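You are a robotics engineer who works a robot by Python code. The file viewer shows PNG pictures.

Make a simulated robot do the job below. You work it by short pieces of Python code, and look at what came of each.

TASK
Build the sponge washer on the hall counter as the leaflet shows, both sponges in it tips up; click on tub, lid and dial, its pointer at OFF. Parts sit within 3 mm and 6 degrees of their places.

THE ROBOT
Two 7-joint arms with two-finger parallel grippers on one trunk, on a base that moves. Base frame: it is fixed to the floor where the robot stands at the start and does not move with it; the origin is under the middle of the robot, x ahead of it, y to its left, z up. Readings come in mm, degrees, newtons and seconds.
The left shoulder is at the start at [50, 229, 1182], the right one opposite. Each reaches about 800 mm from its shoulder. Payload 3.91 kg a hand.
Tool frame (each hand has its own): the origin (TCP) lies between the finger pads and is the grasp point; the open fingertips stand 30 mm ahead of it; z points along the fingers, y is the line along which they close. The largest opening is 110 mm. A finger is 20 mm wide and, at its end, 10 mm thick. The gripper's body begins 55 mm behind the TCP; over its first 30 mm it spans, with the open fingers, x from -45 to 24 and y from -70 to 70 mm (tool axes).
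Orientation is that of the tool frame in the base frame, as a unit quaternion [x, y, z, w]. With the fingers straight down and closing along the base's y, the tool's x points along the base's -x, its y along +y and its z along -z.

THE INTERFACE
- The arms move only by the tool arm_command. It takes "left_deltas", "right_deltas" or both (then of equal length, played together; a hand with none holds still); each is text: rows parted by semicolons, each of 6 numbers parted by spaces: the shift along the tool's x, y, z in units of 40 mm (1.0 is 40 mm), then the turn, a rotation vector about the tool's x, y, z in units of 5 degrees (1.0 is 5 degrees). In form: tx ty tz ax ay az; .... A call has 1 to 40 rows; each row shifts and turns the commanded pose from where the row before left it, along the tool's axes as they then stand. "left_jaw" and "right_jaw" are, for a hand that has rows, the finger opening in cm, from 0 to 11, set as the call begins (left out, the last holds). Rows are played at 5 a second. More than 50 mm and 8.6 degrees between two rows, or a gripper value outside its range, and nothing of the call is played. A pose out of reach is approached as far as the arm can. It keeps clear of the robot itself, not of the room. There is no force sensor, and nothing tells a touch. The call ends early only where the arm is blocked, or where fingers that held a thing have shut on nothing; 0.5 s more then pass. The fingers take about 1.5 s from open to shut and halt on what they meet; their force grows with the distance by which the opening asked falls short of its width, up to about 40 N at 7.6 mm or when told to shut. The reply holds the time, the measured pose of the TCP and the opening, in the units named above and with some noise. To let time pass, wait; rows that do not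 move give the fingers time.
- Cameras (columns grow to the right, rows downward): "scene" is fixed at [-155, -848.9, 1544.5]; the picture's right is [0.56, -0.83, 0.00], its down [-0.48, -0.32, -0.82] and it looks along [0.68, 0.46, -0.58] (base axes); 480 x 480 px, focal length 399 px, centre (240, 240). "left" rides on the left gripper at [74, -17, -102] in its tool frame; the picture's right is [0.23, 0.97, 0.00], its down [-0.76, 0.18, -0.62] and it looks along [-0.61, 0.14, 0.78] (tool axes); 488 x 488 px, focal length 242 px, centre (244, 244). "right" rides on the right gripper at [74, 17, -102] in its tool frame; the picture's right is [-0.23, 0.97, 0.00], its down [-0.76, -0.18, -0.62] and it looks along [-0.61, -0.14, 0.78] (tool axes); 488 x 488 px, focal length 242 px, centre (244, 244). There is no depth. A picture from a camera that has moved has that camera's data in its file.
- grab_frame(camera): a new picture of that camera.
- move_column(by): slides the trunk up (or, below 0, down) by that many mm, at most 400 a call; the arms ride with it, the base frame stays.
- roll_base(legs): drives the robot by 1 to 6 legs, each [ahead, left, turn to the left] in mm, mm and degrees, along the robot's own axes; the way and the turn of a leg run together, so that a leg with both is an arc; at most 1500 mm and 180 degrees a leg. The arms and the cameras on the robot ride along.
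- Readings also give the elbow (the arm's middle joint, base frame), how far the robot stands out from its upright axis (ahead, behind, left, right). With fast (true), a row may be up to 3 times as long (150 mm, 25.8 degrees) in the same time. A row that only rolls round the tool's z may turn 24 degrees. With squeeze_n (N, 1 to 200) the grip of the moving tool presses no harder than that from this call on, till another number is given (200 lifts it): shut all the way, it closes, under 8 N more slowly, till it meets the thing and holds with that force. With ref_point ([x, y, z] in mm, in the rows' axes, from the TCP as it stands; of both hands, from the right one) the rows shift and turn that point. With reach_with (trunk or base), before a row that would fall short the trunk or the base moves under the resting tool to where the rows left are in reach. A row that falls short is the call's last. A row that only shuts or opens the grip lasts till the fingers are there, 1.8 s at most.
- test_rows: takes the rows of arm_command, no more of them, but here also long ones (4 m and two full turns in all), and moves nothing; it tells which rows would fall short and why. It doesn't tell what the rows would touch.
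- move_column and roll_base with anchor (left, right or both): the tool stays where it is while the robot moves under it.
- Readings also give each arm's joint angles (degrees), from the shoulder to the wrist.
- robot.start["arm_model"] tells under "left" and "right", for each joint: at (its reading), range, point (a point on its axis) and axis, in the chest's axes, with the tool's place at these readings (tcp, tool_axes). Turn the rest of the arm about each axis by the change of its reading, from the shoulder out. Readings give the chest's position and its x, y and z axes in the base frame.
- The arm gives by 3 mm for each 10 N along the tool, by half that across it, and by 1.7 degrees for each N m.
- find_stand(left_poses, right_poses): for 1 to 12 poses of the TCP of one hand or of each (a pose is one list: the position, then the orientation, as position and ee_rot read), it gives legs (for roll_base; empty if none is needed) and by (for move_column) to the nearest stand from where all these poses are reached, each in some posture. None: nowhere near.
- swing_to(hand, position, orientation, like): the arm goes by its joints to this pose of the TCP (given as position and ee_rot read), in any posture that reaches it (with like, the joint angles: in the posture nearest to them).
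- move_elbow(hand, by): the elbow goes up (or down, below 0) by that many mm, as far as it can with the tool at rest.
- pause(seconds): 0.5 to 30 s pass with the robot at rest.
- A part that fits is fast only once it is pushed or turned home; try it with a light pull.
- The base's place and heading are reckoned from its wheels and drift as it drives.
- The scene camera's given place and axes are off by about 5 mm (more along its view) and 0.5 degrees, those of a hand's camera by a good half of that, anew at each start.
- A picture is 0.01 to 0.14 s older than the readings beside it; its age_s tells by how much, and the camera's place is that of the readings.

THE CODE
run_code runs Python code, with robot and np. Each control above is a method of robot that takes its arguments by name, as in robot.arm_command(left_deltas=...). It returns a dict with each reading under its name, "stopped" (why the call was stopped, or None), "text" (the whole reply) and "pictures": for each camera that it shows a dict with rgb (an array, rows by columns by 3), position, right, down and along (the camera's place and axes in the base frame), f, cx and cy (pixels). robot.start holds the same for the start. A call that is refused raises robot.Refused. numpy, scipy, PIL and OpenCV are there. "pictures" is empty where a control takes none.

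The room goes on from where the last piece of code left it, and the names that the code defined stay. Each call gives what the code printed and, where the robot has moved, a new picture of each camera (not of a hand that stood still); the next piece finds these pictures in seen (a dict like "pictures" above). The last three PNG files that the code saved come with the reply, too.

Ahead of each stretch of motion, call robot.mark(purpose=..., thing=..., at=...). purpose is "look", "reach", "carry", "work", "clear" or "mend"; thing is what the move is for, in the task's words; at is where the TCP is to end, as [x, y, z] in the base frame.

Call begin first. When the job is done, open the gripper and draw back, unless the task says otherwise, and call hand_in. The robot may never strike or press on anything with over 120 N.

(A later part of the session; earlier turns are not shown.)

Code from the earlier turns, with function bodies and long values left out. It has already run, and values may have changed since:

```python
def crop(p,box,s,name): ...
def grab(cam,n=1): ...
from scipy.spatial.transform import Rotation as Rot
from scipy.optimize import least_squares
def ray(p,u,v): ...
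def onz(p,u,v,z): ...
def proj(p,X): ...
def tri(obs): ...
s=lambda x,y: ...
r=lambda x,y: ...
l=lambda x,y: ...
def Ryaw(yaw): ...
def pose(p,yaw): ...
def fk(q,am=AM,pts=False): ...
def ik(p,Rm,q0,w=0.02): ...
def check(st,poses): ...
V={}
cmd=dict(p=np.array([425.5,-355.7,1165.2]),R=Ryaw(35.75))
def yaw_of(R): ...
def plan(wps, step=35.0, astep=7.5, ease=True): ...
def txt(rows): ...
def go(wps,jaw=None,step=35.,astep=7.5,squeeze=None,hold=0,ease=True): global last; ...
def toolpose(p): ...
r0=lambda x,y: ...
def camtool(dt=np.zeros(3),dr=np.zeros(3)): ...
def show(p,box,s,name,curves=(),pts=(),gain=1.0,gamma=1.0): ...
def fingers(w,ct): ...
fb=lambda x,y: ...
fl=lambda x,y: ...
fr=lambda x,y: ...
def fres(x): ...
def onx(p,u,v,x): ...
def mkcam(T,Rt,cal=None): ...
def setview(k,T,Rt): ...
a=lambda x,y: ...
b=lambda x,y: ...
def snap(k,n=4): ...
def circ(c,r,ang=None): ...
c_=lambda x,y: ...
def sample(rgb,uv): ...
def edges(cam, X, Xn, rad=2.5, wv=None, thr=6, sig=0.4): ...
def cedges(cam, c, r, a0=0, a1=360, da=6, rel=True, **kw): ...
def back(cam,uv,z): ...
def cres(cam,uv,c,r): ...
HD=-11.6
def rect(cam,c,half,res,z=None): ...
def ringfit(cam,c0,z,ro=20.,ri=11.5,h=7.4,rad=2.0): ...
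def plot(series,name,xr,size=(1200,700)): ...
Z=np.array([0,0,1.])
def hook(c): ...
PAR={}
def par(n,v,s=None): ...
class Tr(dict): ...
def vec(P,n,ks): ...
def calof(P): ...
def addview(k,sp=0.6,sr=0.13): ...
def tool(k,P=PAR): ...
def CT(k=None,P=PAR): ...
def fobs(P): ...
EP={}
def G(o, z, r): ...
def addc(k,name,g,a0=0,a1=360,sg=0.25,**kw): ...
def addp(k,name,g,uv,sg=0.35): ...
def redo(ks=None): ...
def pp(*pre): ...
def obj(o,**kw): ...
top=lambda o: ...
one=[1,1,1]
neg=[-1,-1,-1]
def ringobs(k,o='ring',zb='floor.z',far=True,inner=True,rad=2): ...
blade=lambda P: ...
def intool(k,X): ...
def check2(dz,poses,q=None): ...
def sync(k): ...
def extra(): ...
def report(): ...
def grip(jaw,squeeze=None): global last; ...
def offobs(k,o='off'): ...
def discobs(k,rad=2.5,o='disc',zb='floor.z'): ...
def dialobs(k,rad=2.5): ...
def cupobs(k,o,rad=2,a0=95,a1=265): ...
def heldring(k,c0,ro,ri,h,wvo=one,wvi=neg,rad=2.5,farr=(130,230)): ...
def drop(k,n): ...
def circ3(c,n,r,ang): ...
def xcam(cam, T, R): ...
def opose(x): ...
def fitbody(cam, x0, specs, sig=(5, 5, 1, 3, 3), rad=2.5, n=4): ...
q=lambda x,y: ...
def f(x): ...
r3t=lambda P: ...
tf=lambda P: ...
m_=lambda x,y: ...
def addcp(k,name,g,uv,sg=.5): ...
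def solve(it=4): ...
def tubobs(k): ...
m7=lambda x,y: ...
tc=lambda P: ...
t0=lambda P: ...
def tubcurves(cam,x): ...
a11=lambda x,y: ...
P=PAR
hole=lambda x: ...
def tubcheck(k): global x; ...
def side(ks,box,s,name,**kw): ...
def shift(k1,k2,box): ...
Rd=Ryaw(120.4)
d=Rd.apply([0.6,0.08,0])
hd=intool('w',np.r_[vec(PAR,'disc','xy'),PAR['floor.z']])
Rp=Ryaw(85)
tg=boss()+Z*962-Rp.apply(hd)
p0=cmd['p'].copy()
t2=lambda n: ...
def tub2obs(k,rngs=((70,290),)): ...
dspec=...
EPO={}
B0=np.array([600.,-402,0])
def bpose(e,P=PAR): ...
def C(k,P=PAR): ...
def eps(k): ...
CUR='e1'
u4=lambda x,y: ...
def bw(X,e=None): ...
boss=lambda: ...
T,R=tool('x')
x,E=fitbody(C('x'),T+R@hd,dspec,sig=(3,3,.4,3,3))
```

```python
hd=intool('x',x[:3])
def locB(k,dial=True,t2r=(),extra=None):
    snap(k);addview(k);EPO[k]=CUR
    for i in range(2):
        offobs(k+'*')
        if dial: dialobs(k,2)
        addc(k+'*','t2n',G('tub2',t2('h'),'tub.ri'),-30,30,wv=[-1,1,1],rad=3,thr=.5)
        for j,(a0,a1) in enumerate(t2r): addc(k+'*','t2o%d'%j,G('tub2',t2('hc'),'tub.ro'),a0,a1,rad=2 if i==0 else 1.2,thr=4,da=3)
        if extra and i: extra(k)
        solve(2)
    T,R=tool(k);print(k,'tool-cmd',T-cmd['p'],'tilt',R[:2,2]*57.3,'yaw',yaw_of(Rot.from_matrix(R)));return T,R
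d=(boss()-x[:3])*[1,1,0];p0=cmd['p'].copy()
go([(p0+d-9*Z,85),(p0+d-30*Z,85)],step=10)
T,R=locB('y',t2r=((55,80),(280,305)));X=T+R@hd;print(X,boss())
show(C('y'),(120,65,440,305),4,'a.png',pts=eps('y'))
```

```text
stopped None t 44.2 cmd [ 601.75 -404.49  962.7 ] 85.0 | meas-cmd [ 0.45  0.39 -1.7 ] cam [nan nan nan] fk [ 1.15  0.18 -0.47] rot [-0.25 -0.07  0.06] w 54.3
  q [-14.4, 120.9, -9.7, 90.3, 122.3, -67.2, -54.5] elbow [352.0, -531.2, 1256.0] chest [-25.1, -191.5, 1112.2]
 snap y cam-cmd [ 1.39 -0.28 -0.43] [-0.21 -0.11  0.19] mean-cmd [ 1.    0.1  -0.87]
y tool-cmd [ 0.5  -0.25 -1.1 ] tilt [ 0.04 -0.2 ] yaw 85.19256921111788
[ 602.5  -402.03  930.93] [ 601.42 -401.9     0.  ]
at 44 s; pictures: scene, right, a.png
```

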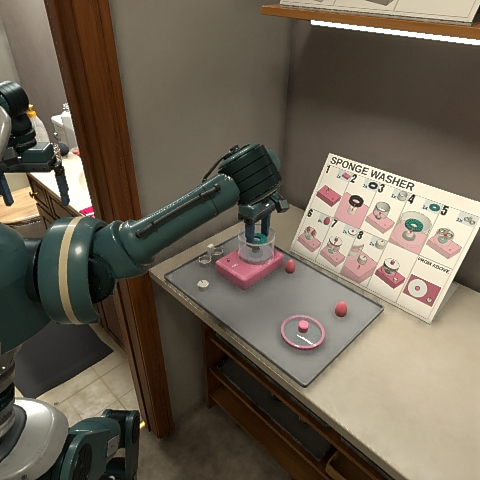

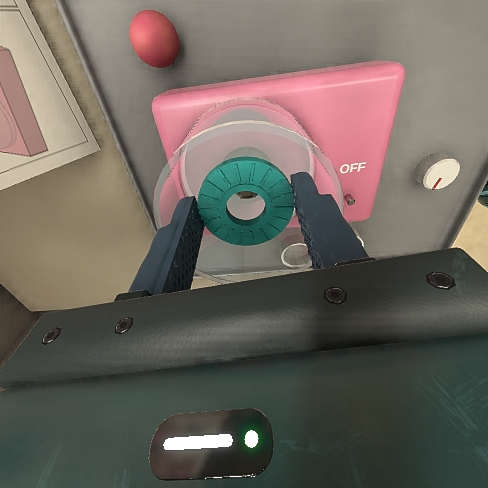

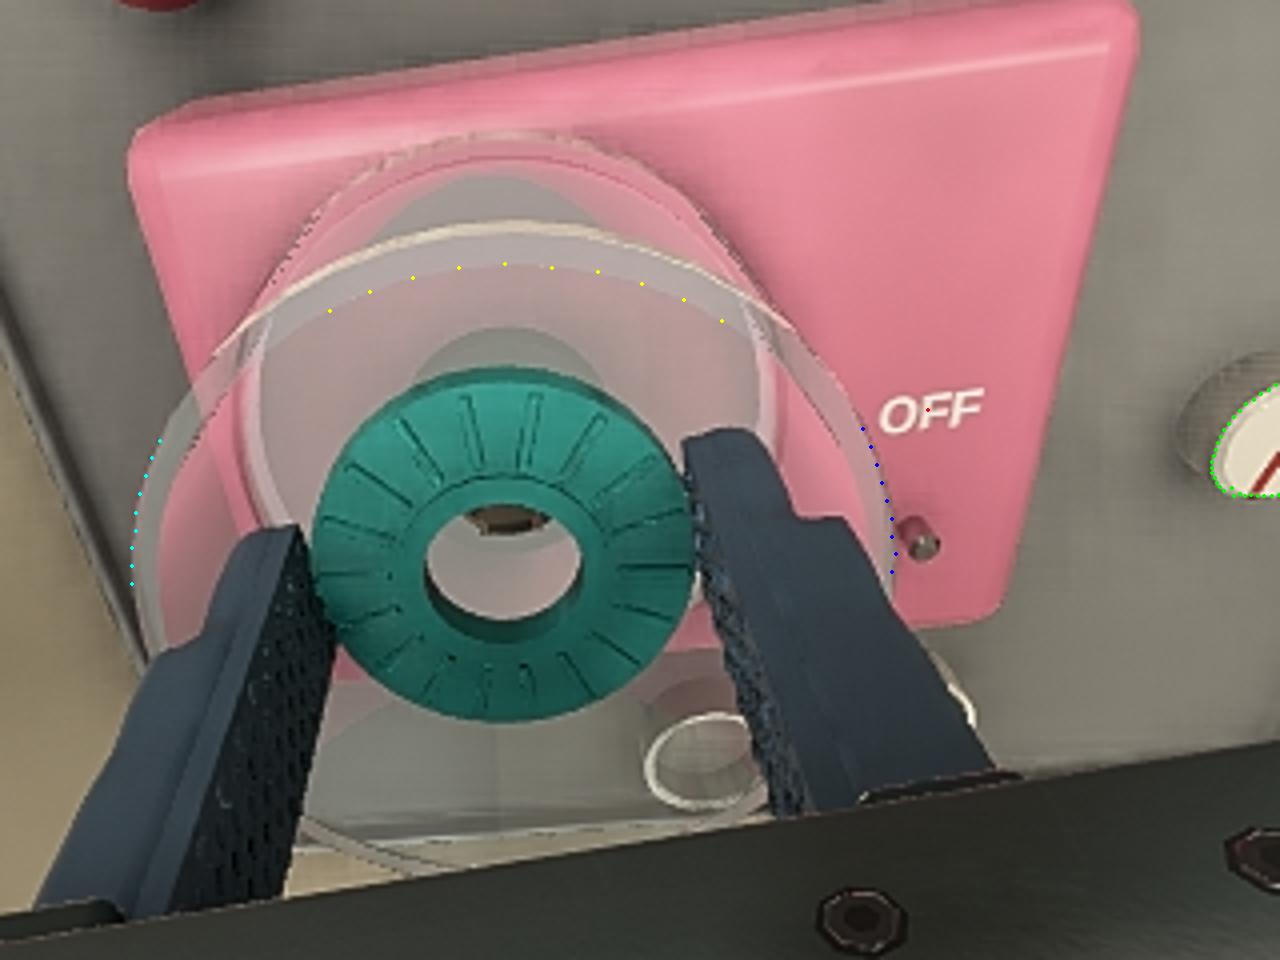

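```python
d=(boss()-X)*[.75,.75,0];p0=cmd['p'].copy()
go([(p0+d-3*Z,85),(p0+d-22*Z,85)],step=6)
T,R=locB('z',t2r=((45,70),(290,315)));X=T+R@hd;print(X,boss())
cam=C('z')
show(cam,(120,65,440,305),4,'a.png',pts=eps('z'))
show(cam,(215,175,275,235),14,'b.png',curves=[proj(cam,circ(boss()+Z*904.2,11))])
```

```text
stopped None t 45.6 cmd [ 600.94 -404.39  940.7 ] 85.0 | meas-cmd [ 0.56  0.09 -2.  ] cam [nan nan nan] fk [ 1.08 -0.38 -0.11] rot [-0.25 -0.07  0.06] w 54.3
  q [-16.8, 120.3, -10.1, 91.1, 121.6, -64.1, -53.9] elbow [354.4, -530.5, 1254.5] chest [-24.4, -192.1, 1111.5]
 snap z cam-cmd [0.77 0.49 0.11] [-0.23 -0.02  0.17] mean-cmd [ 0.8   0.07 -0.67]
z tool-cmd [-0.07  0.14 -0.76] tilt [ 0.02 -0.18] yaw 85.15764040917567
[ 601.11 -401.53  909.27] [ 601.48 -401.89    0.  ]
at 46 s; pictures: scene, right, a.png, b.png
```

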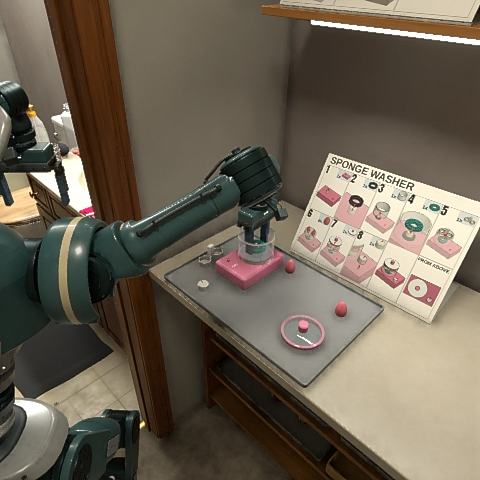

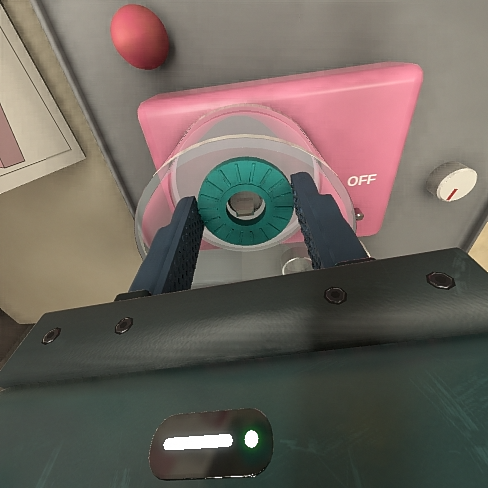

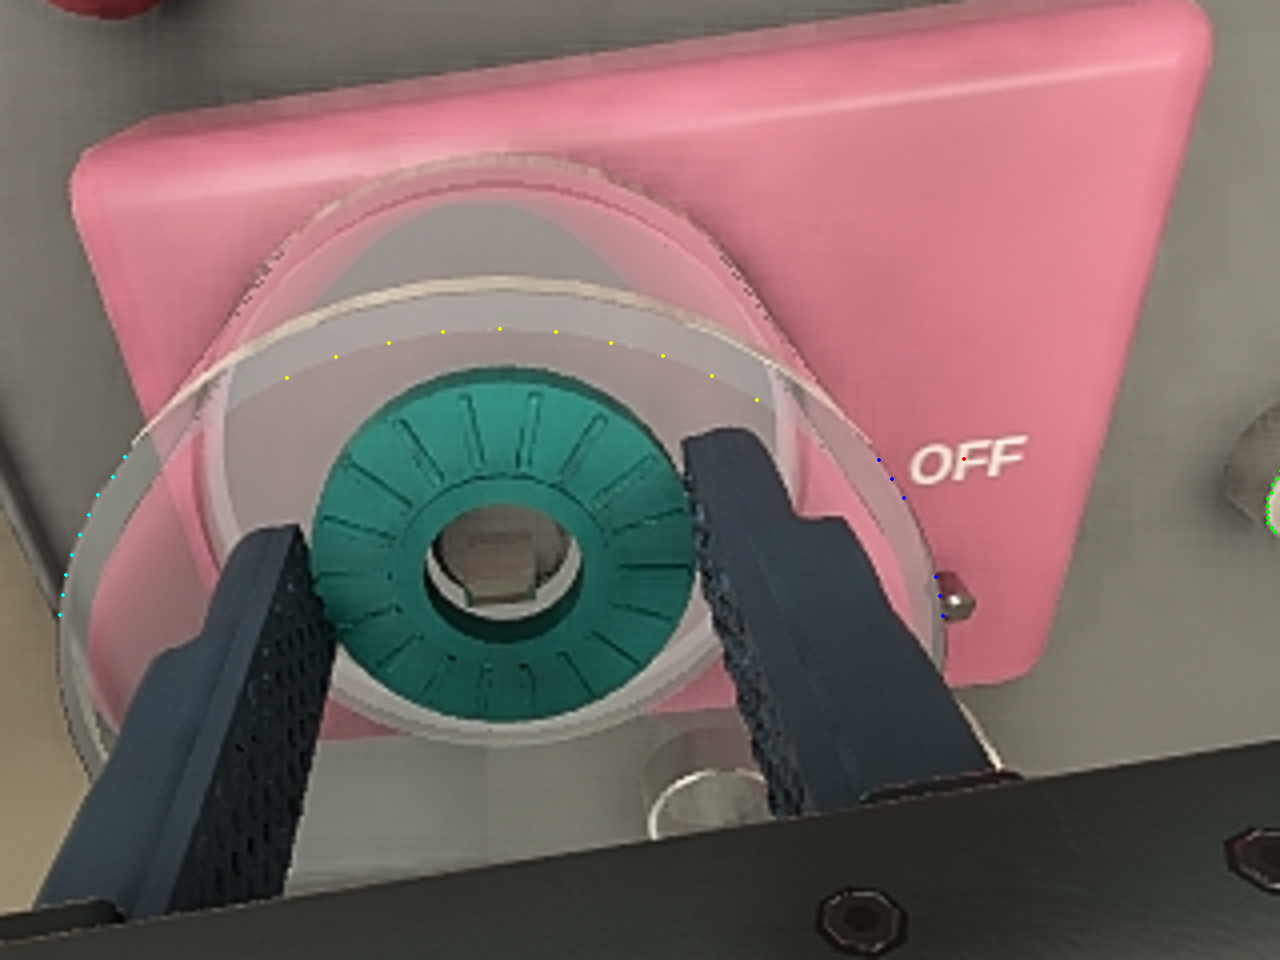

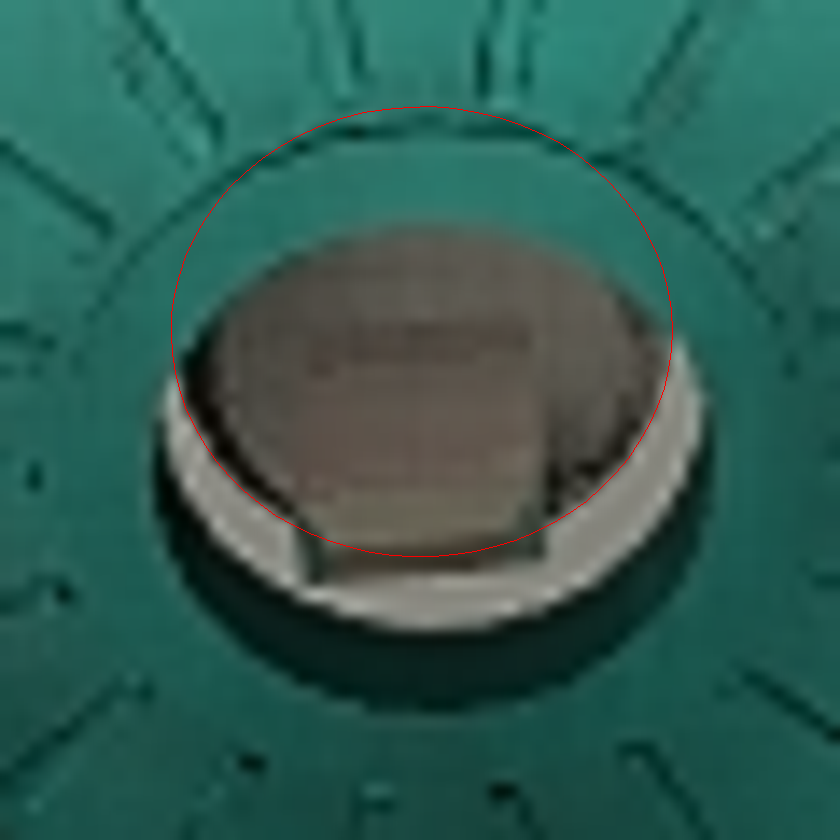

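```python
d=(boss()-X)*[.6,.6,0];p0=cmd['p'].copy()
go([(p0+d-2*Z,85),(p0+d-10.2*Z,85)],step=4)
T,R=locB('A',t2r=((45,70),));X=T+R@hd;print(X,boss())
x,E=fitbody(C('A'),T+R@hd,dspec[:3],sig=(3,3,2,3,3));print(shift('z','A',(205,162,285,188)))
cam=C('A')
show(cam,(175,135,315,265),8,'b.png',curves=[proj(cam,circ(boss()+Z*904.2,11))])
```

```text
stopped None t 46.9 cmd [ 601.17 -404.61  930.5 ] 85.0 | meas-cmd [ 0.23 -0.39 -0.6 ] cam [nan nan nan] fk [ 1.04 -0.63 -0.55] rot [-0.25 -0.07  0.06] w 54.3
  q [-18.2, 119.5, -9.7, 91.1, 120.8, -63.0, -53.6] elbow [361.3, -532.6, 1246.0] chest [-24.4, -192.2, 1111.5]
 snap A cam-cmd [-0.87 -1.18 -0.12] [-0.14 -0.15  0.29] mean-cmd [ 0.13 -0.73 -0.43]
bad {('A*', 't2n'): 7.5}
A tool-cmd [-0.22 -0.09 -0.29] tilt [ 0.11 -0.16] yaw 85.19185025583138
[ 601.23 -401.97  899.55] [ 601.49 -401.93    0.  ]
fit [ 601.36 -401.96  899.54    0.98    0.26] sd [0.1  0.21 0.38 0.47 0.52] rms 0.29 [20, 17, 20]
(array([-0.12,  0.03]), 0.982)
at 47 s; pictures: scene, right, b.png
```

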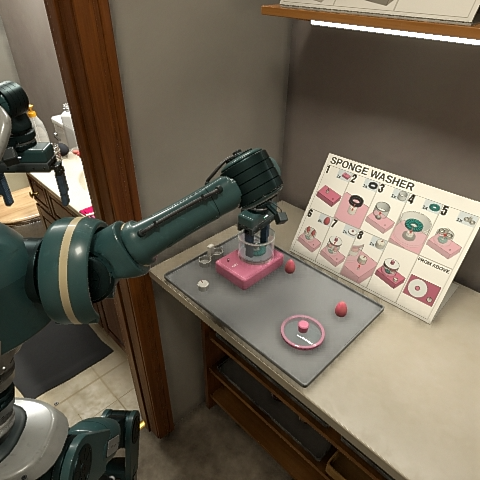

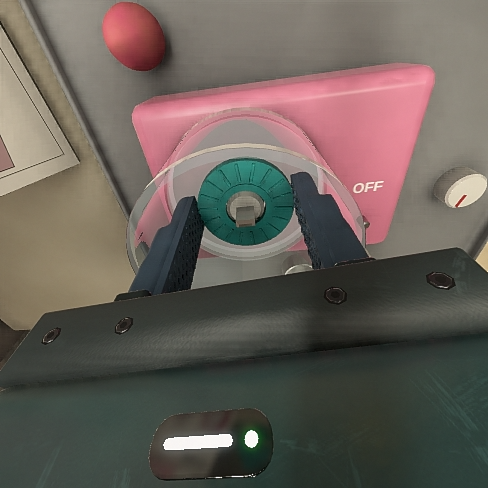

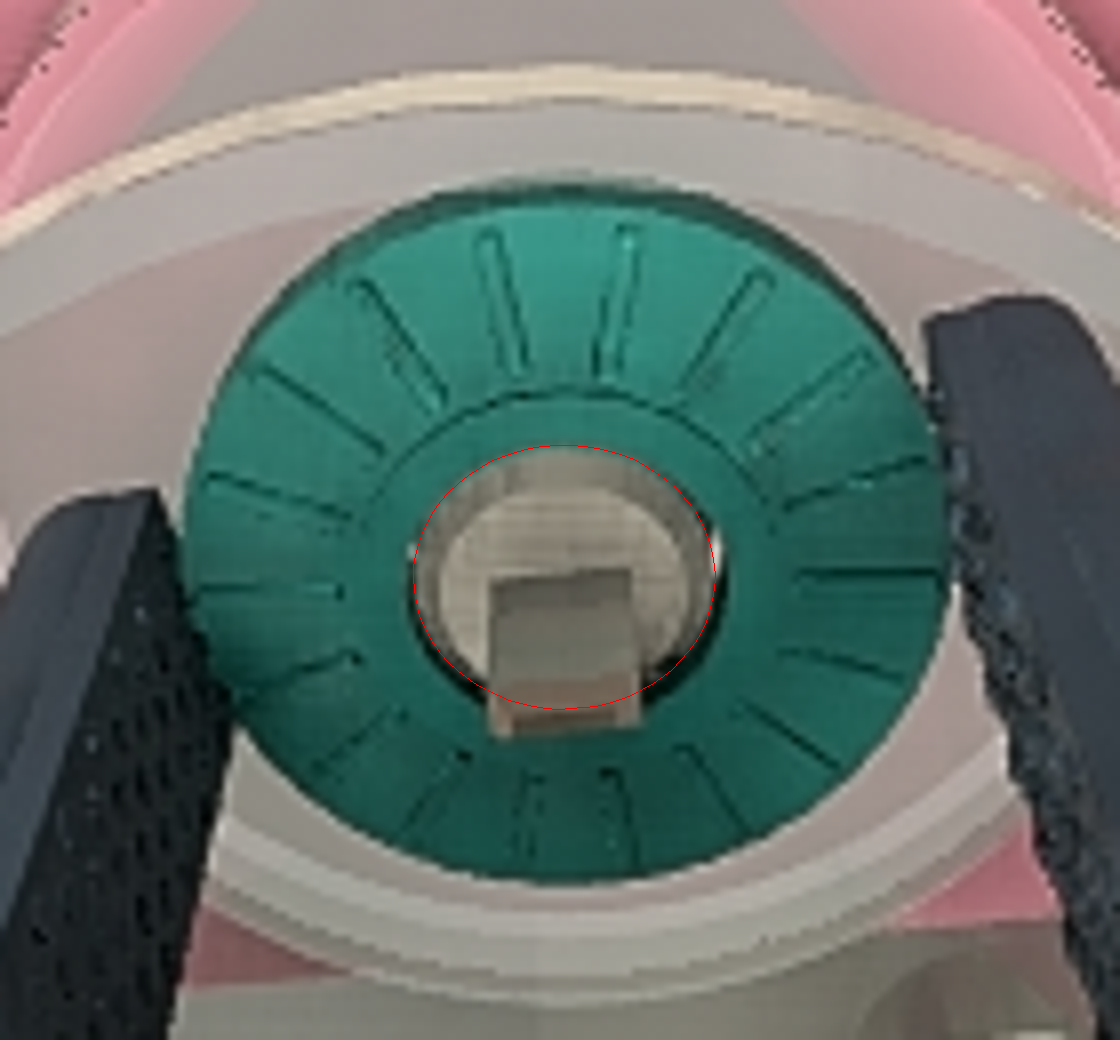

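```python
drop('A*','t2n')
p0=cmd['p'].copy()
robot.mark(purpose="clear",thing="teal scrub disc",at=[float(v) for v in p0+[0,2,64]])
grip(58)
go([(p0+[0.2,1.5,12],85),(p0+[0.2,2,64],85)],step=16)
T,R=locB('B',t2r=((60,90),(150,210),(275,300)))
x,E=fitbody(C('B'),boss()+Z*899.4,dspec[:3],sig=(3,3,3,3,3))
show(C('B'),(150,85,400,275),5,'a.png',pts=eps('B')+E)
show(C('l'),(305,215,385,270),14,'b.png')
show(C('v'),(0,50,160,185),7,'c.png')
pp('cup1','cup2','cup','e1')
```

```text
stopped None t 47.4 cmd [ 601.17 -404.61  930.5 ] 85.0 | meas-cmd [ 0.43 -0.29 -0.5 ] cam [nan nan nan] fk [ 1.21  0.19 -0.17] rot [-0.25 -0.07  0.06] w 58.2
  q [-18.2, 119.5, -9.6, 91.1, 120.9, -63.0, -53.6] elbow [361.3, -532.6, 1246.0] chest [-24.3, -192.2, 1111.5]
stopped None t 49.0 cmd [ 601.37 -402.61  994.5 ] 85.0 | meas-cmd [-0.07  1.31 -0.1 ] cam [nan nan nan] fk [ 0.88  0.58 -0.06] rot [-0.25 -0.07  0.06] w 58.5
  q [-11.5, 123.2, -9.3, 89.6, 124.5, -71.1, -55.2] elbow [343.7, -530.4, 1268.9] chest [-24.4, -192.2, 1111.5]
 snap B cam-cmd [-1.1   0.87  0.22] [-0.14 -0.02  0.2 ] mean-cmd [-0.1   0.92  0.02]
B tool-cmd [-0.09  0.75 -0.38] tilt [ 0.02 -0.21] yaw 85.07461441837928
fit [ 601.22 -402.23  900.16   -0.01    0.81] sd [0.12 0.22 0.64 0.8  0.91] rms 0.2 [20, 17, 20]
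cup1 x=528.84(0.22) y=-280.68(0.38)
cup2 x=580.28(0.21) y=-285.86(0.38)
cup h=15.86(0.16) ro=17.62(0.05) ri=15.74(0.04)
e1 x=1.20(0.14) y=-0.05(0.17) t=0.04(0.11)
at 49 s; pictures: scene, right, a.png, b.png, c.png
```

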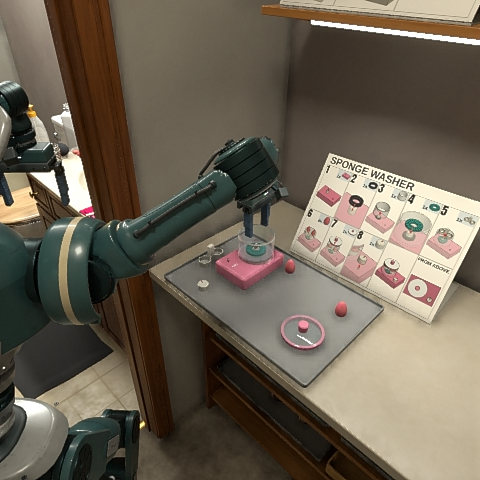

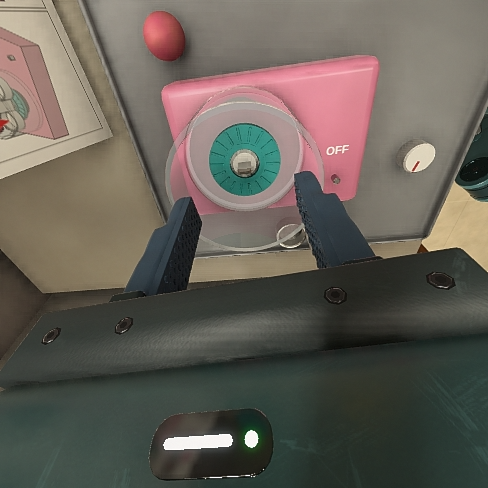

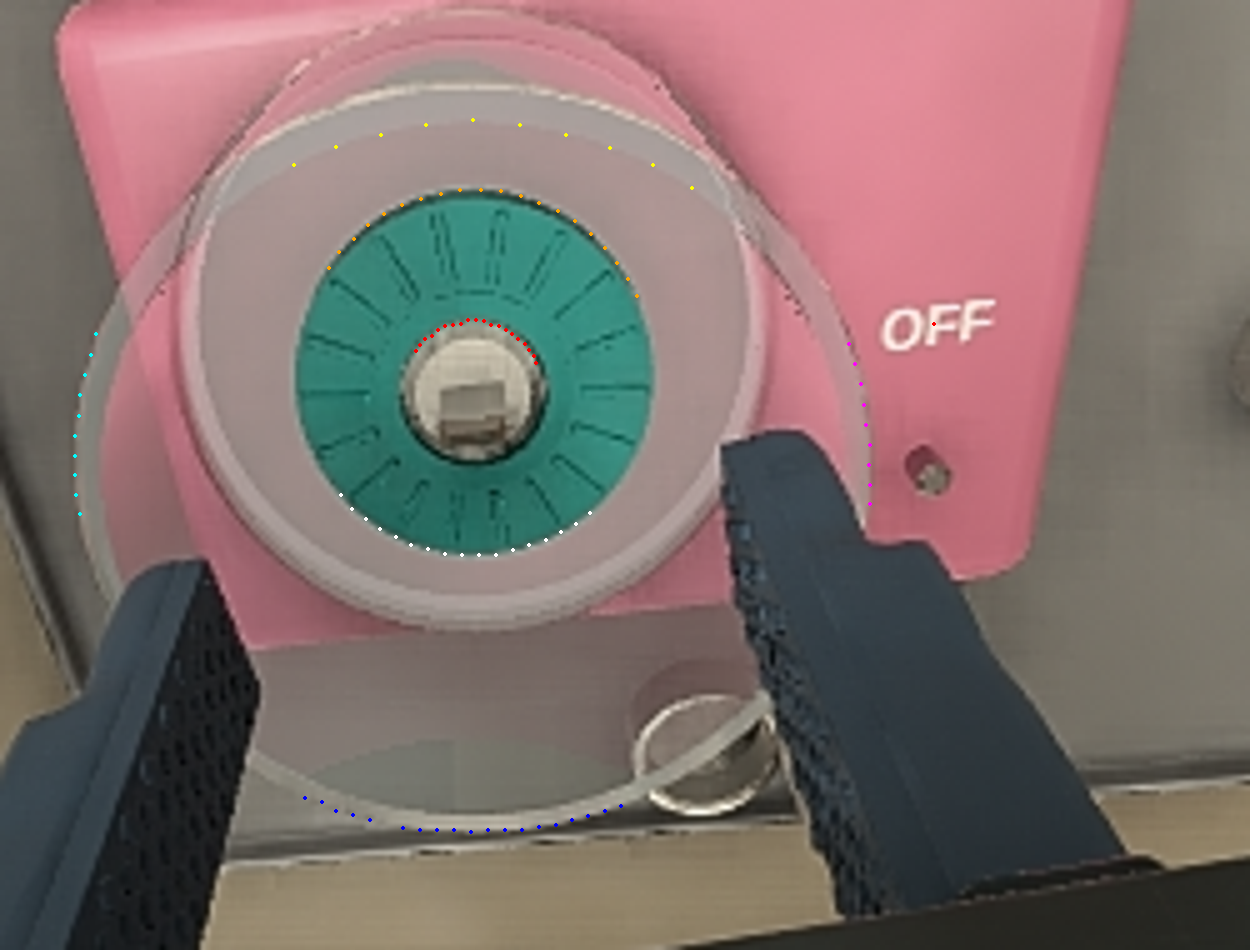

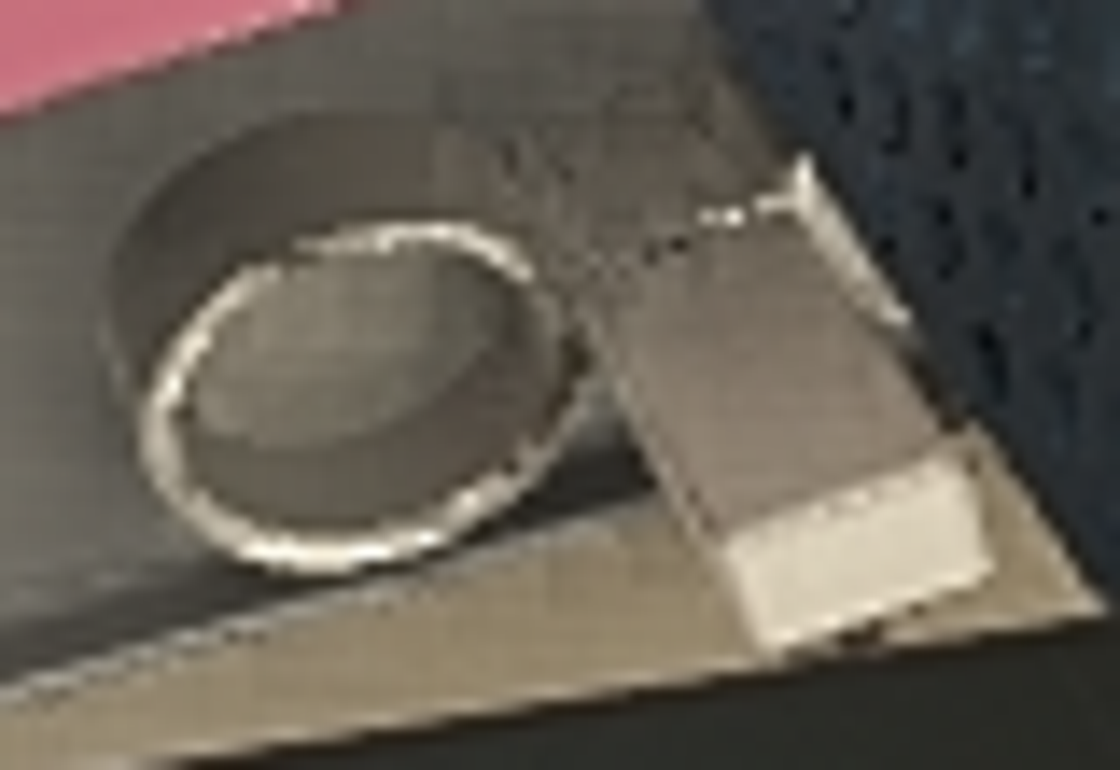

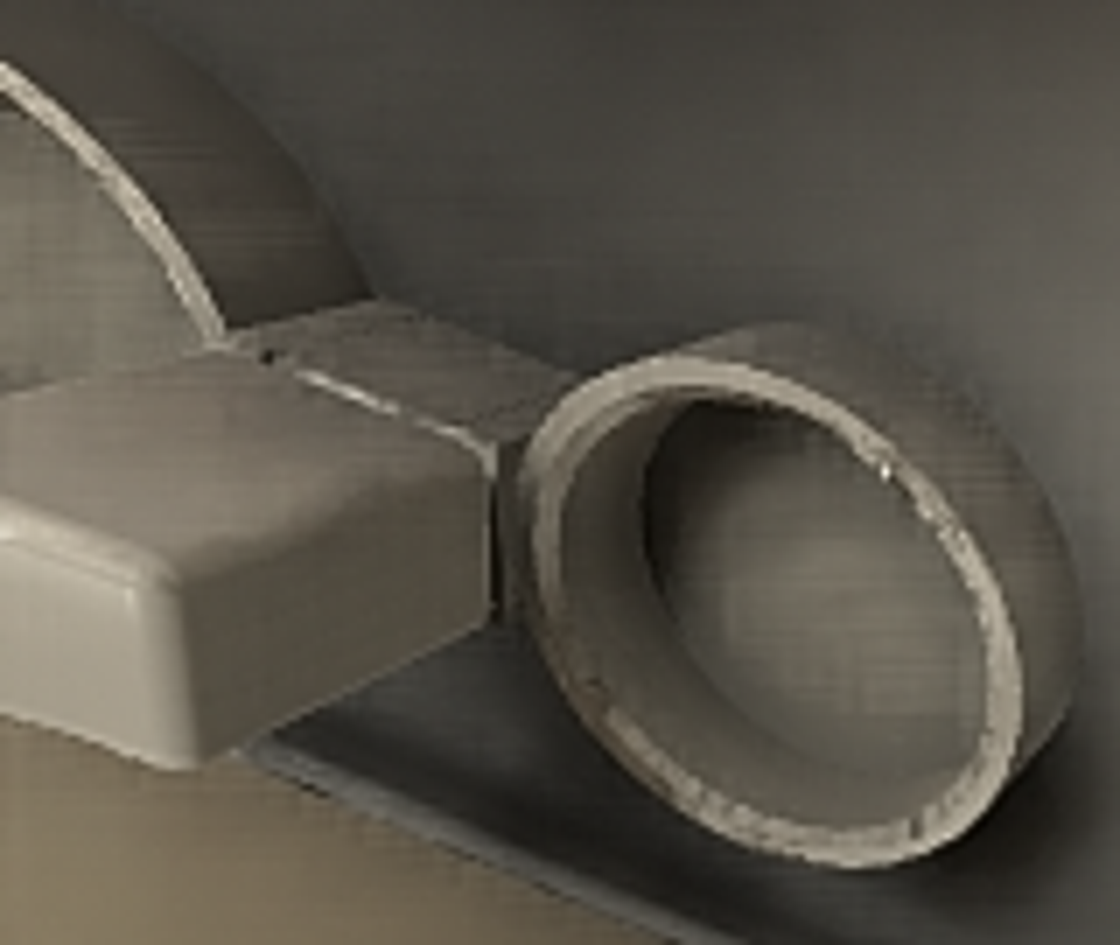

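```python
hc=(vec(PAR,'cup1','xy')+vec(PAR,'cup2','xy'))/2;dv=vec(PAR,'cup2','xy')-vec(PAR,'cup1','xy');hh=np.degrees(np.arctan2(dv[1],dv[0]));print(hc,hh,np.linalg.norm(dv)/2)
l14=lambda x,y:(305+x/14,215+y/14)
s_=least_squares(lambda z:proj(C('l'),np.r_[hc,z[0]])-l14(858,552),[890]);zp=s_.x[0];print(zp,s_.fun)
Rz=lambda a:Rot.from_euler('z',a,degrees=True).as_matrix()
print((back(C('l'),[l14(718,540),l14(965,440),l14(1000,570),l14(765,660)],zp)-np.r_[hc,0])@Rz(hh))
print((back(C('v'),[(180/7,50+585/7),(195/7,50+768/7)],zp)-np.r_[hc,0])@Rz(hh))
# blade foot edge
for k,pts in [('k',[(195+402/10,145+707/10),(195+582/10,145+645/10)]),('s',[(205+332/11,140+577/11),(205+492/11,140+495/11)]),('A*',[(175+492/8,135+580/8),(175+630/8,135+568/8)]),('q',[(205+380/12,135+570/12),(205+548/12,135+490/12)])]:
    X=back(C(k),pts,906.2)-np.r_[vec(PAR,'boss','xy'),0];d=X[0]-X[1];print(k,X@Rz(HD),np.degrees(np.arctan2(d[1],d[0])))
X=back(C('b'),[(150+237/16,65+522/16),(150+374/16,65+440/16)],922);d=X[0]-X[1];print(np.degrees(np.arctan2(d[1],d[0])))
# base side edges
def linefit(k,A,B,z,wv,rad=4):
    cam=C(k);X=back(cam,[A,B],z);ts=np.linspace(0,1,40)[:,None];Xs=X[0]+ts*(X[1]-X[0])
    uv=edges(cam,Xs,Xs+(X[1]-X[0])*.001,rad=rad,wv=wv,thr=3);Y=back(cam,uv,z)[:,:2]
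    c=Y.mean(0);u_,s,vt=np.linalg.svd(Y-c);a=np.degrees(np.arctan2(vt[0,1],vt[0,0]));print(k,(a+45)%90-45,s[1]/np.sqrt(len(Y)),len(Y),(c-vec(PAR,'boss','xy'))@vt[1])
linefit('b',(540/3,507/3),(925/3,312/3),883,None);linefit('b',(255/3,190/3),(475/3,495/3),883,None);linefit('c',(850/3,200/3),(1440/3,27/3),883,None);linefit('l',(100+560/4,60+742/4),(100+970/4,60+603/4),883,None)
d=vec(PAR,'off','xy')-vec(PAR,'pin','xy');print('off dir',np.degrees(np.arctan2(d[1],d[0])))
```

```text
[ 554.56 -283.27] -5.752652314653018 25.84969489159325
893.092092566595 [ 0.15 -0.09]
[[  8.47  -5.91 893.09]
 [ -8.42  -6.8  893.09]
 [ -8.21   6.69 893.09]
 [  8.25   7.38 893.09]]
[[ -8.61  -5.06 893.09]
 [ -8.14   5.93 893.09]]
k [[  5.07  -2.   906.2 ]
 [ -5.12  -2.03 906.2 ]] -11.435640699770389
s [[  5.04  -1.63 906.2 ]
 [ -4.95  -1.86 906.2 ]] -10.267256460822194
A* [[  5.07  -1.88 906.2 ]
 [ -4.87  -1.76 906.2 ]] -12.26809793134183
q [[  4.93  -1.99 906.2 ]
 [ -5.14  -1.82 906.2 ]] -12.573683378700188
-12.245059861415589
b -11.43726657305541 0.10768936148200037 40 -54.828025482175164
b -11.197791866993924 0.11053943497615708 40 56.67163524930453
c -11.46241970615256 0.04894328950849567 40 -55.98612824731726
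l -11.760845451816891 0.2537344958930426 40 -54.368793227858916
off dir -98.88955606975762
at 49 s; pictures: none, as the robot has not moved
```

```python
hg=np.r_[hc,900.]
robot.mark(purpose="reach",thing="sponge holder",at=[float(v) for v in hg])
go([((574,-330,995),84.6),(hg+[0,-0.5,32],84.2)],jaw=28,step=30)
snap('C');addview('C')
cam=C('C')
show(cam,(150,95,350,265),6,'a.png',curves=[proj(cam,circ(*G(o,top('cup'),'cup.ro')(PAR))) for o in('cup1','cup2')],pts=[proj(cam,np.r_[hc,zp])])
```

```text
stopped None t 51.0 cmd [ 554.56 -283.77  932.  ] 84.2 | meas-cmd [ 0.24  0.97 -1.6 ] cam [nan nan nan] fk [ 0.26  0.41 -2.27] rot [-0.24  0.09  0.05] w 31.0
  q [-29.4, 132.7, 2.7, 102.9, 125.5, -54.7, -34.7] elbow [379.7, -464.4, 1284.0] chest [-25.1, -192.5, 1110.4]
 snap C cam-cmd [ 0.33  0.96 -0.24] [-0.25  0.06  0.07] mean-cmd [ 0.28  0.78 -1.37]
at 51 s; pictures: scene, right, a.png
```

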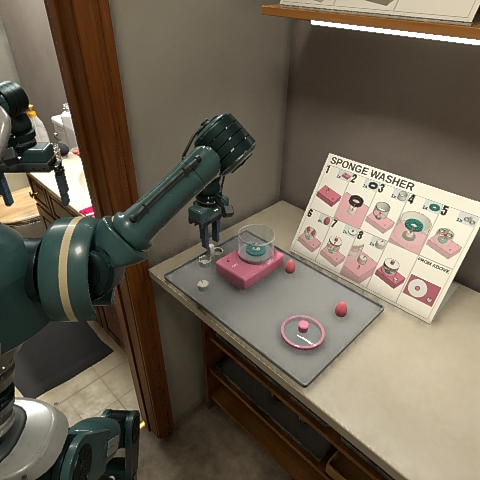

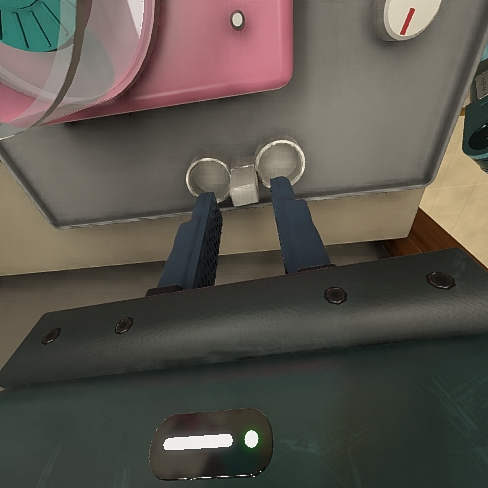

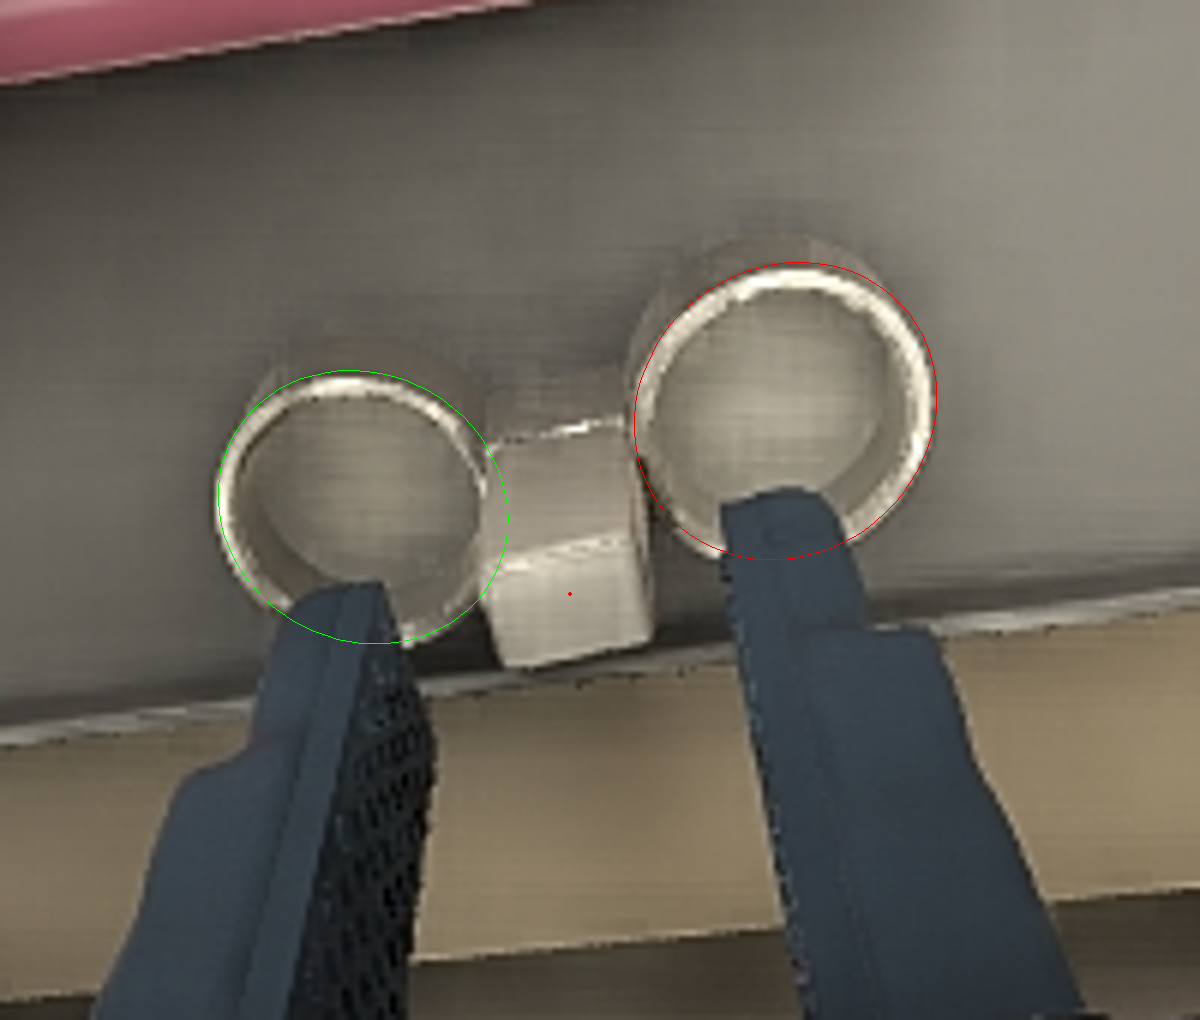

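```python
def cupobs2(k,rad=2):
    addc(k,'c1o',G('cup1',top('cup'),'cup.ro'),225,360,wv=neg,rad=rad);addc(k,'c1i',G('cup1',top('cup'),'cup.ri'),-100,50,wv=one,rad=rad)
    addc(k,'c2o',G('cup2',top('cup'),'cup.ro'),10,170,wv=neg,rad=rad);addc(k,'c2i',G('cup2',top('cup'),'cup.ri'),-20,130,wv=one,rad=rad)
cupobs2('C');dialobs('C');solve(2);redo('C');solve(2);pp('cup1','cup2','cup','vC')
hc=(vec(PAR,'cup1','xy')+vec(PAR,'cup2','xy'))/2;dv=vec(PAR,'cup2','xy')-vec(PAR,'cup1','xy');hh=np.degrees(np.arctan2(dv[1],dv[0]));print(hc,hh,np.linalg.norm(dv)/2)
T,R=tool('C');d=np.r_[hc,901]-T;print(d)
p0=cmd['p'].copy();yw=hh+90-0.1
go([(p0+d*[.7,.7,0]-7*Z,yw),(p0+d*[.7,.7,1],yw)],step=10)
snap('D');addview('D');cupobs2('D');solve(2);redo('D');solve(2)
hc=(vec(PAR,'cup1','xy')+vec(PAR,'cup2','xy'))/2
hhold=intool('D',np.r_[hc,PAR['floor.z']]);print(hhold)
show(C('D'),(170,125,330,265),7,'a.png',pts=eps('D'))
if np.abs(hhold[:2]).max()<1.5:
    grip(0,25);snap('E');show(V['E'],(170,125,330,265),7,'b.png',pts=eps('D'))
```

```text
bad {('C', 'dial'): 3.1}
cup1 x=528.79(0.22) y=-280.50(0.36)
cup2 x=580.32(0.21) y=-285.85(0.37)
cup h=15.91(0.15) ro=17.57(0.04) ri=15.79(0.04)
vC x=-0.43(0.23) y=-0.49(0.24) z=0.15(0.22) a=-0.06(0.12) b=0.18(0.11) c=0.03(0.06)
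[ 554.56 -283.17] -5.924060159154834 25.901745599281973
[  0.16   0.31 -29.78]
stopped None t 52.2 cmd [ 554.67 -283.55  902.22] 83.98 | meas-cmd [ 0.63 -0.45 -1.62] cam [nan nan nan] fk [ 1.21 -0.42 -2.81] rot [-0.23  0.26 -0.3 ] w 28.0
  q [-34.4, 132.1, 3.4, 102.5, 123.4, -50.9, -33.1] elbow [390.0, -457.7, 1272.5] chest [-25.0, -192.5, 1110.4]
 snap D cam-cmd [-0.03 -0.18 -1.09] [-0.16  0.19 -0.15] mean-cmd [ 0.6  -0.35 -1.84]
[-0.81  0.42 56.19]
stopped None t 53.2 cmd [ 554.67 -283.55  902.22] 83.98 | meas-cmd [ 0.13  0.25 -1.12] cam [nan nan nan] fk [ 1.81  0.01 -1.53] rot [-0.32  0.18 -0.3 ] w 15.8
  q [-34.2, 132.1, 3.4, 102.5, 123.4, -50.9, -33.1] elbow [390.0, -457.7, 1272.5] chest [-25.0, -192.5, 1110.4]
 snap E cam-cmd [0.57 1.07 0.09] [-0.23  0.26 -0.18] mean-cmd [ 0.84  0.44 -0.85]
at 53 s; pictures: scene, right, a.png, b.png
```

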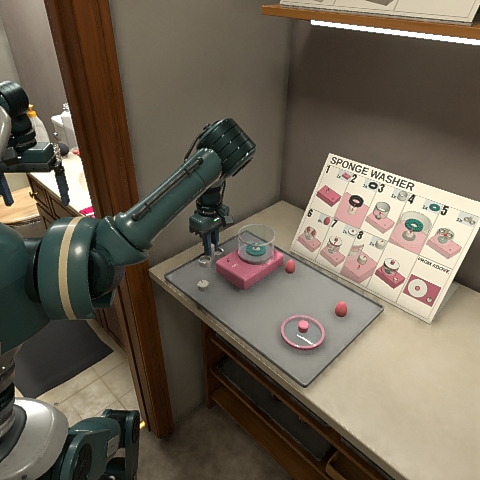

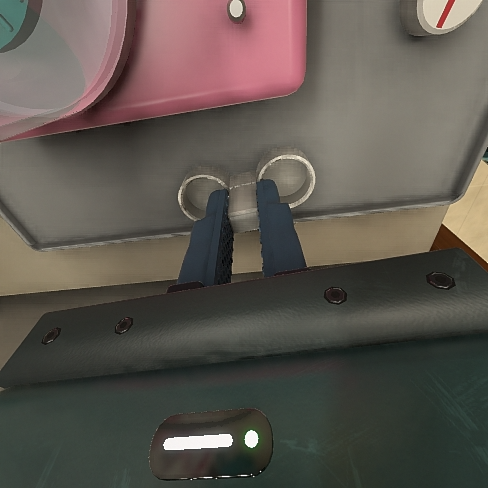

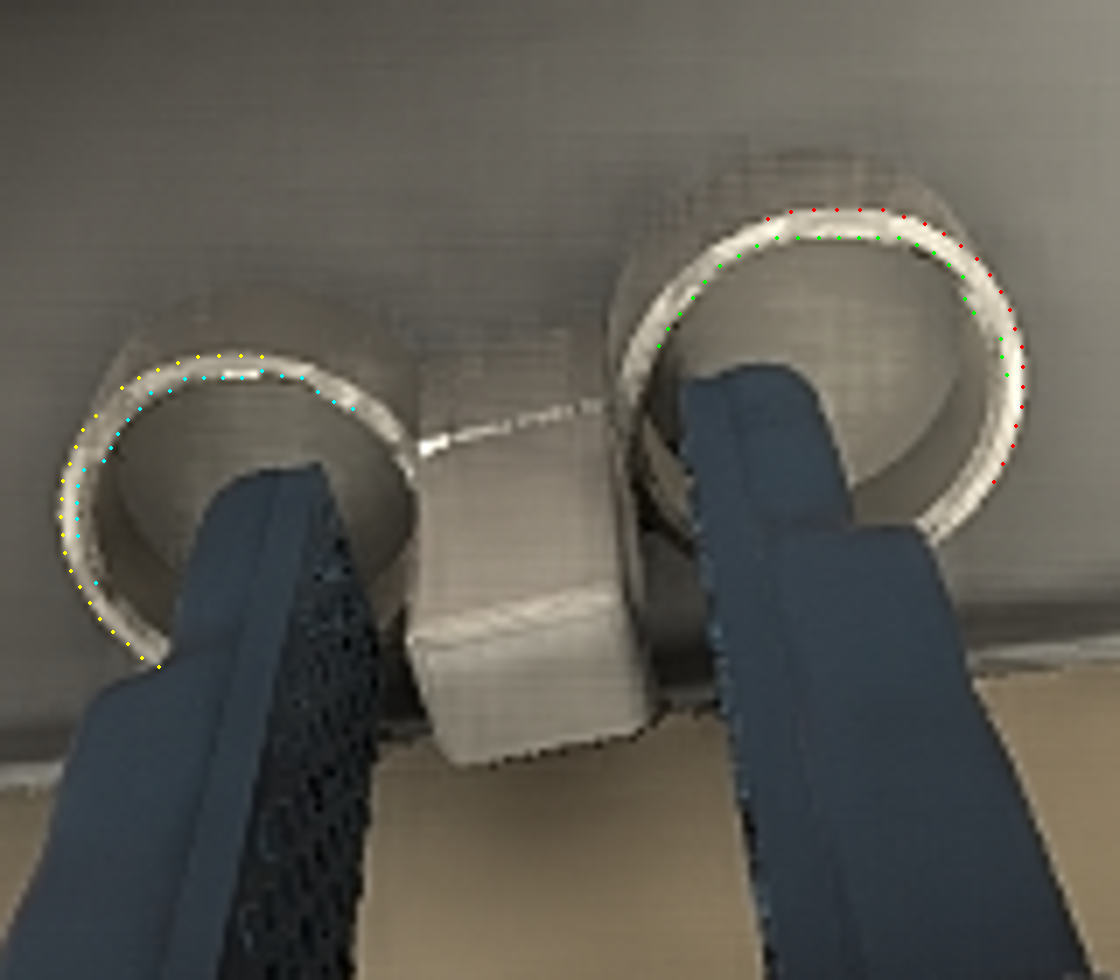

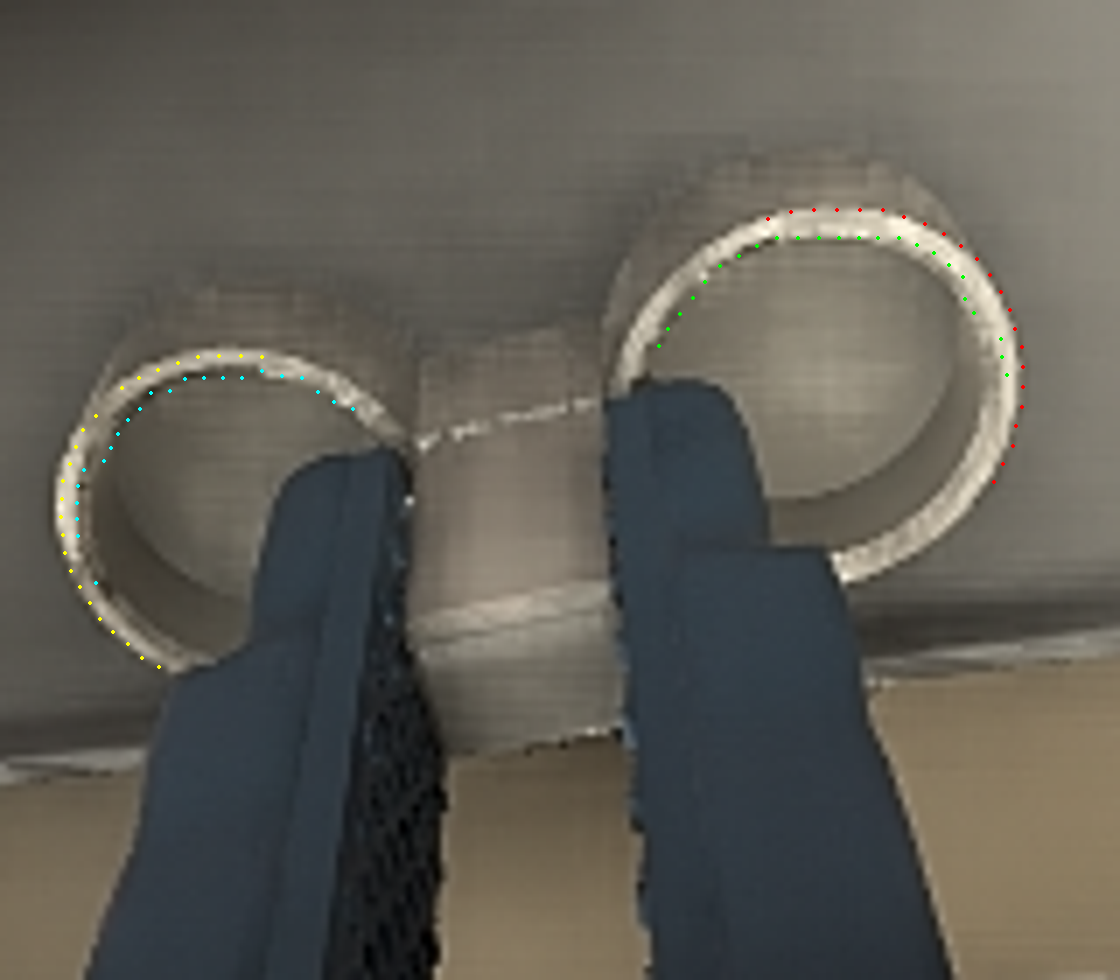

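```python
drop('C','dial')
def fitholder(cam,c0,yaw0,sz=0.3,st=0.5,rad=2,r1=((225,360),(-100,50)),r2=((10,170),(-20,130))):
    x0=np.r_[c0,0,0,yaw0];x=x0.copy();h,ro,ri=vec(PAR,'cup',['h','ro','ri']);L=25.9
    po=lambda x:(x[:3],Rot.from_rotvec(np.radians([x[3],x[4],0])).as_matrix()@Rz(x[5]))
    sp=[(-L,ro,*r1[0],neg),(-L,ri,*r1[1],one),(L,ro,*r2[0],neg),(L,ri,*r2[1],one)]
    for it in range(4):
        oc=xcam(cam,*po(x));E=[cedges(oc,np.array([l,0,h]),r,a0,a1,wv=wv,rad=rad if it<3 else 1.2,da=4) for l,r,a0,a1,wv in sp]
        def f(x):
            oc=xcam(cam,*po(x));return np.concatenate([cres(oc,e,np.array([s[0],0,h]),s[1])/.4 for e,s in zip(E,sp) if len(e)]+[(x-x0)/[3,3,sz,st,st,5]])
        s_=least_squares(f,x,loss='cauchy');x=s_.x
    print('holder',x,'sd',np.sqrt(np.diag(np.linalg.inv(s_.jac.T@s_.jac))),round(np.median(np.abs(s_.fun))*.6,2),[len(e) for e in E]);return x,E
cam=C('D');x,E=fitholder(cam,np.r_[hc,PAR['floor.z']],hh,.05,.05)
cam['rgb']=V['E']['rgb'];x,E=fitholder(cam,np.r_[hc,PAR['floor.z']],hh,.05,.05)
hhold=intool('D',x[:3]);dyaw=yaw_of(Rot.from_matrix(tool('D')[1]))-x[5];print(hhold,dyaw)
yw=-11.36+dyaw;Rp=Ryaw(yw);tg=boss()+Z*962-Rp.apply(hhold)
robot.mark(purpose="carry",thing="sponge holder",at=[float(v) for v in boss()+Z*906.2-Rp.apply(hhold)])
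p0=cmd['p'].copy()
go([(p0+[0,-2,60],83.5),((560,-305,1015),82),((585,-365,1026),80),(tg+[0,0,1],yw)])
T,R=locB('F',t2r=((60,90),(150,210),(275,300)))
x,E=fitholder(C('F'),T+R@hhold,-11.4,.1,.3);print(T+R@hhold,boss())
show(C('F'),(150,85,400,275),5,'a.png',pts=eps('F')+E)
```

```text
holder [ 554.55 -283.22  844.78   -0.     -0.01   -5.84] sd [0.05 0.05 0.05 0.05 0.05 0.1 ] 0.29 [34, 33, 38, 34]
holder [ 554.98 -283.49  844.17    0.      0.01   -6.2 ] sd [0.05 0.06 0.14 0.05 0.05 0.1 ] 0.28 [34, 29, 40, 36]
[-0.54 -0.03 56.79] 89.91918298038479
stopped None t 55.2 cmd [ 601.36 -402.46 1019.79] 78.56 | meas-cmd [-0.06 -0.74 -1.69] cam [nan nan nan] fk [-0.14 -0.1  -0.05] rot [-0.07  0.09 -0.17] w 15.8
  q [-9.1, 122.6, -7.0, 88.0, 123.8, -76.1, -48.2] elbow [339.9, -536.7, 1268.7] chest [-26.1, -192.0, 1111.1]
 snap F cam-cmd [-0.23  0.2  -0.84] [ 0.01  0.12 -0.25] mean-cmd [-0.14 -0.21 -0.86]
bad {('F*', 't2o1'): 2.8}
F tool-cmd [ 0.16 -0.2  -0.92] tilt [-0.04  0.05] yaw 78.34145510852117
holder [ 601.61 -402.06  962.13    0.12   -0.14  -11.67] sd [0.06 0.12 0.11 0.33 0.28 0.17] 0.3 [34, 30, 39, 36]
[ 601.63 -402.09  962.08] [ 601.48 -401.92    0.  ]
at 55 s; pictures: scene, right, a.png
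```

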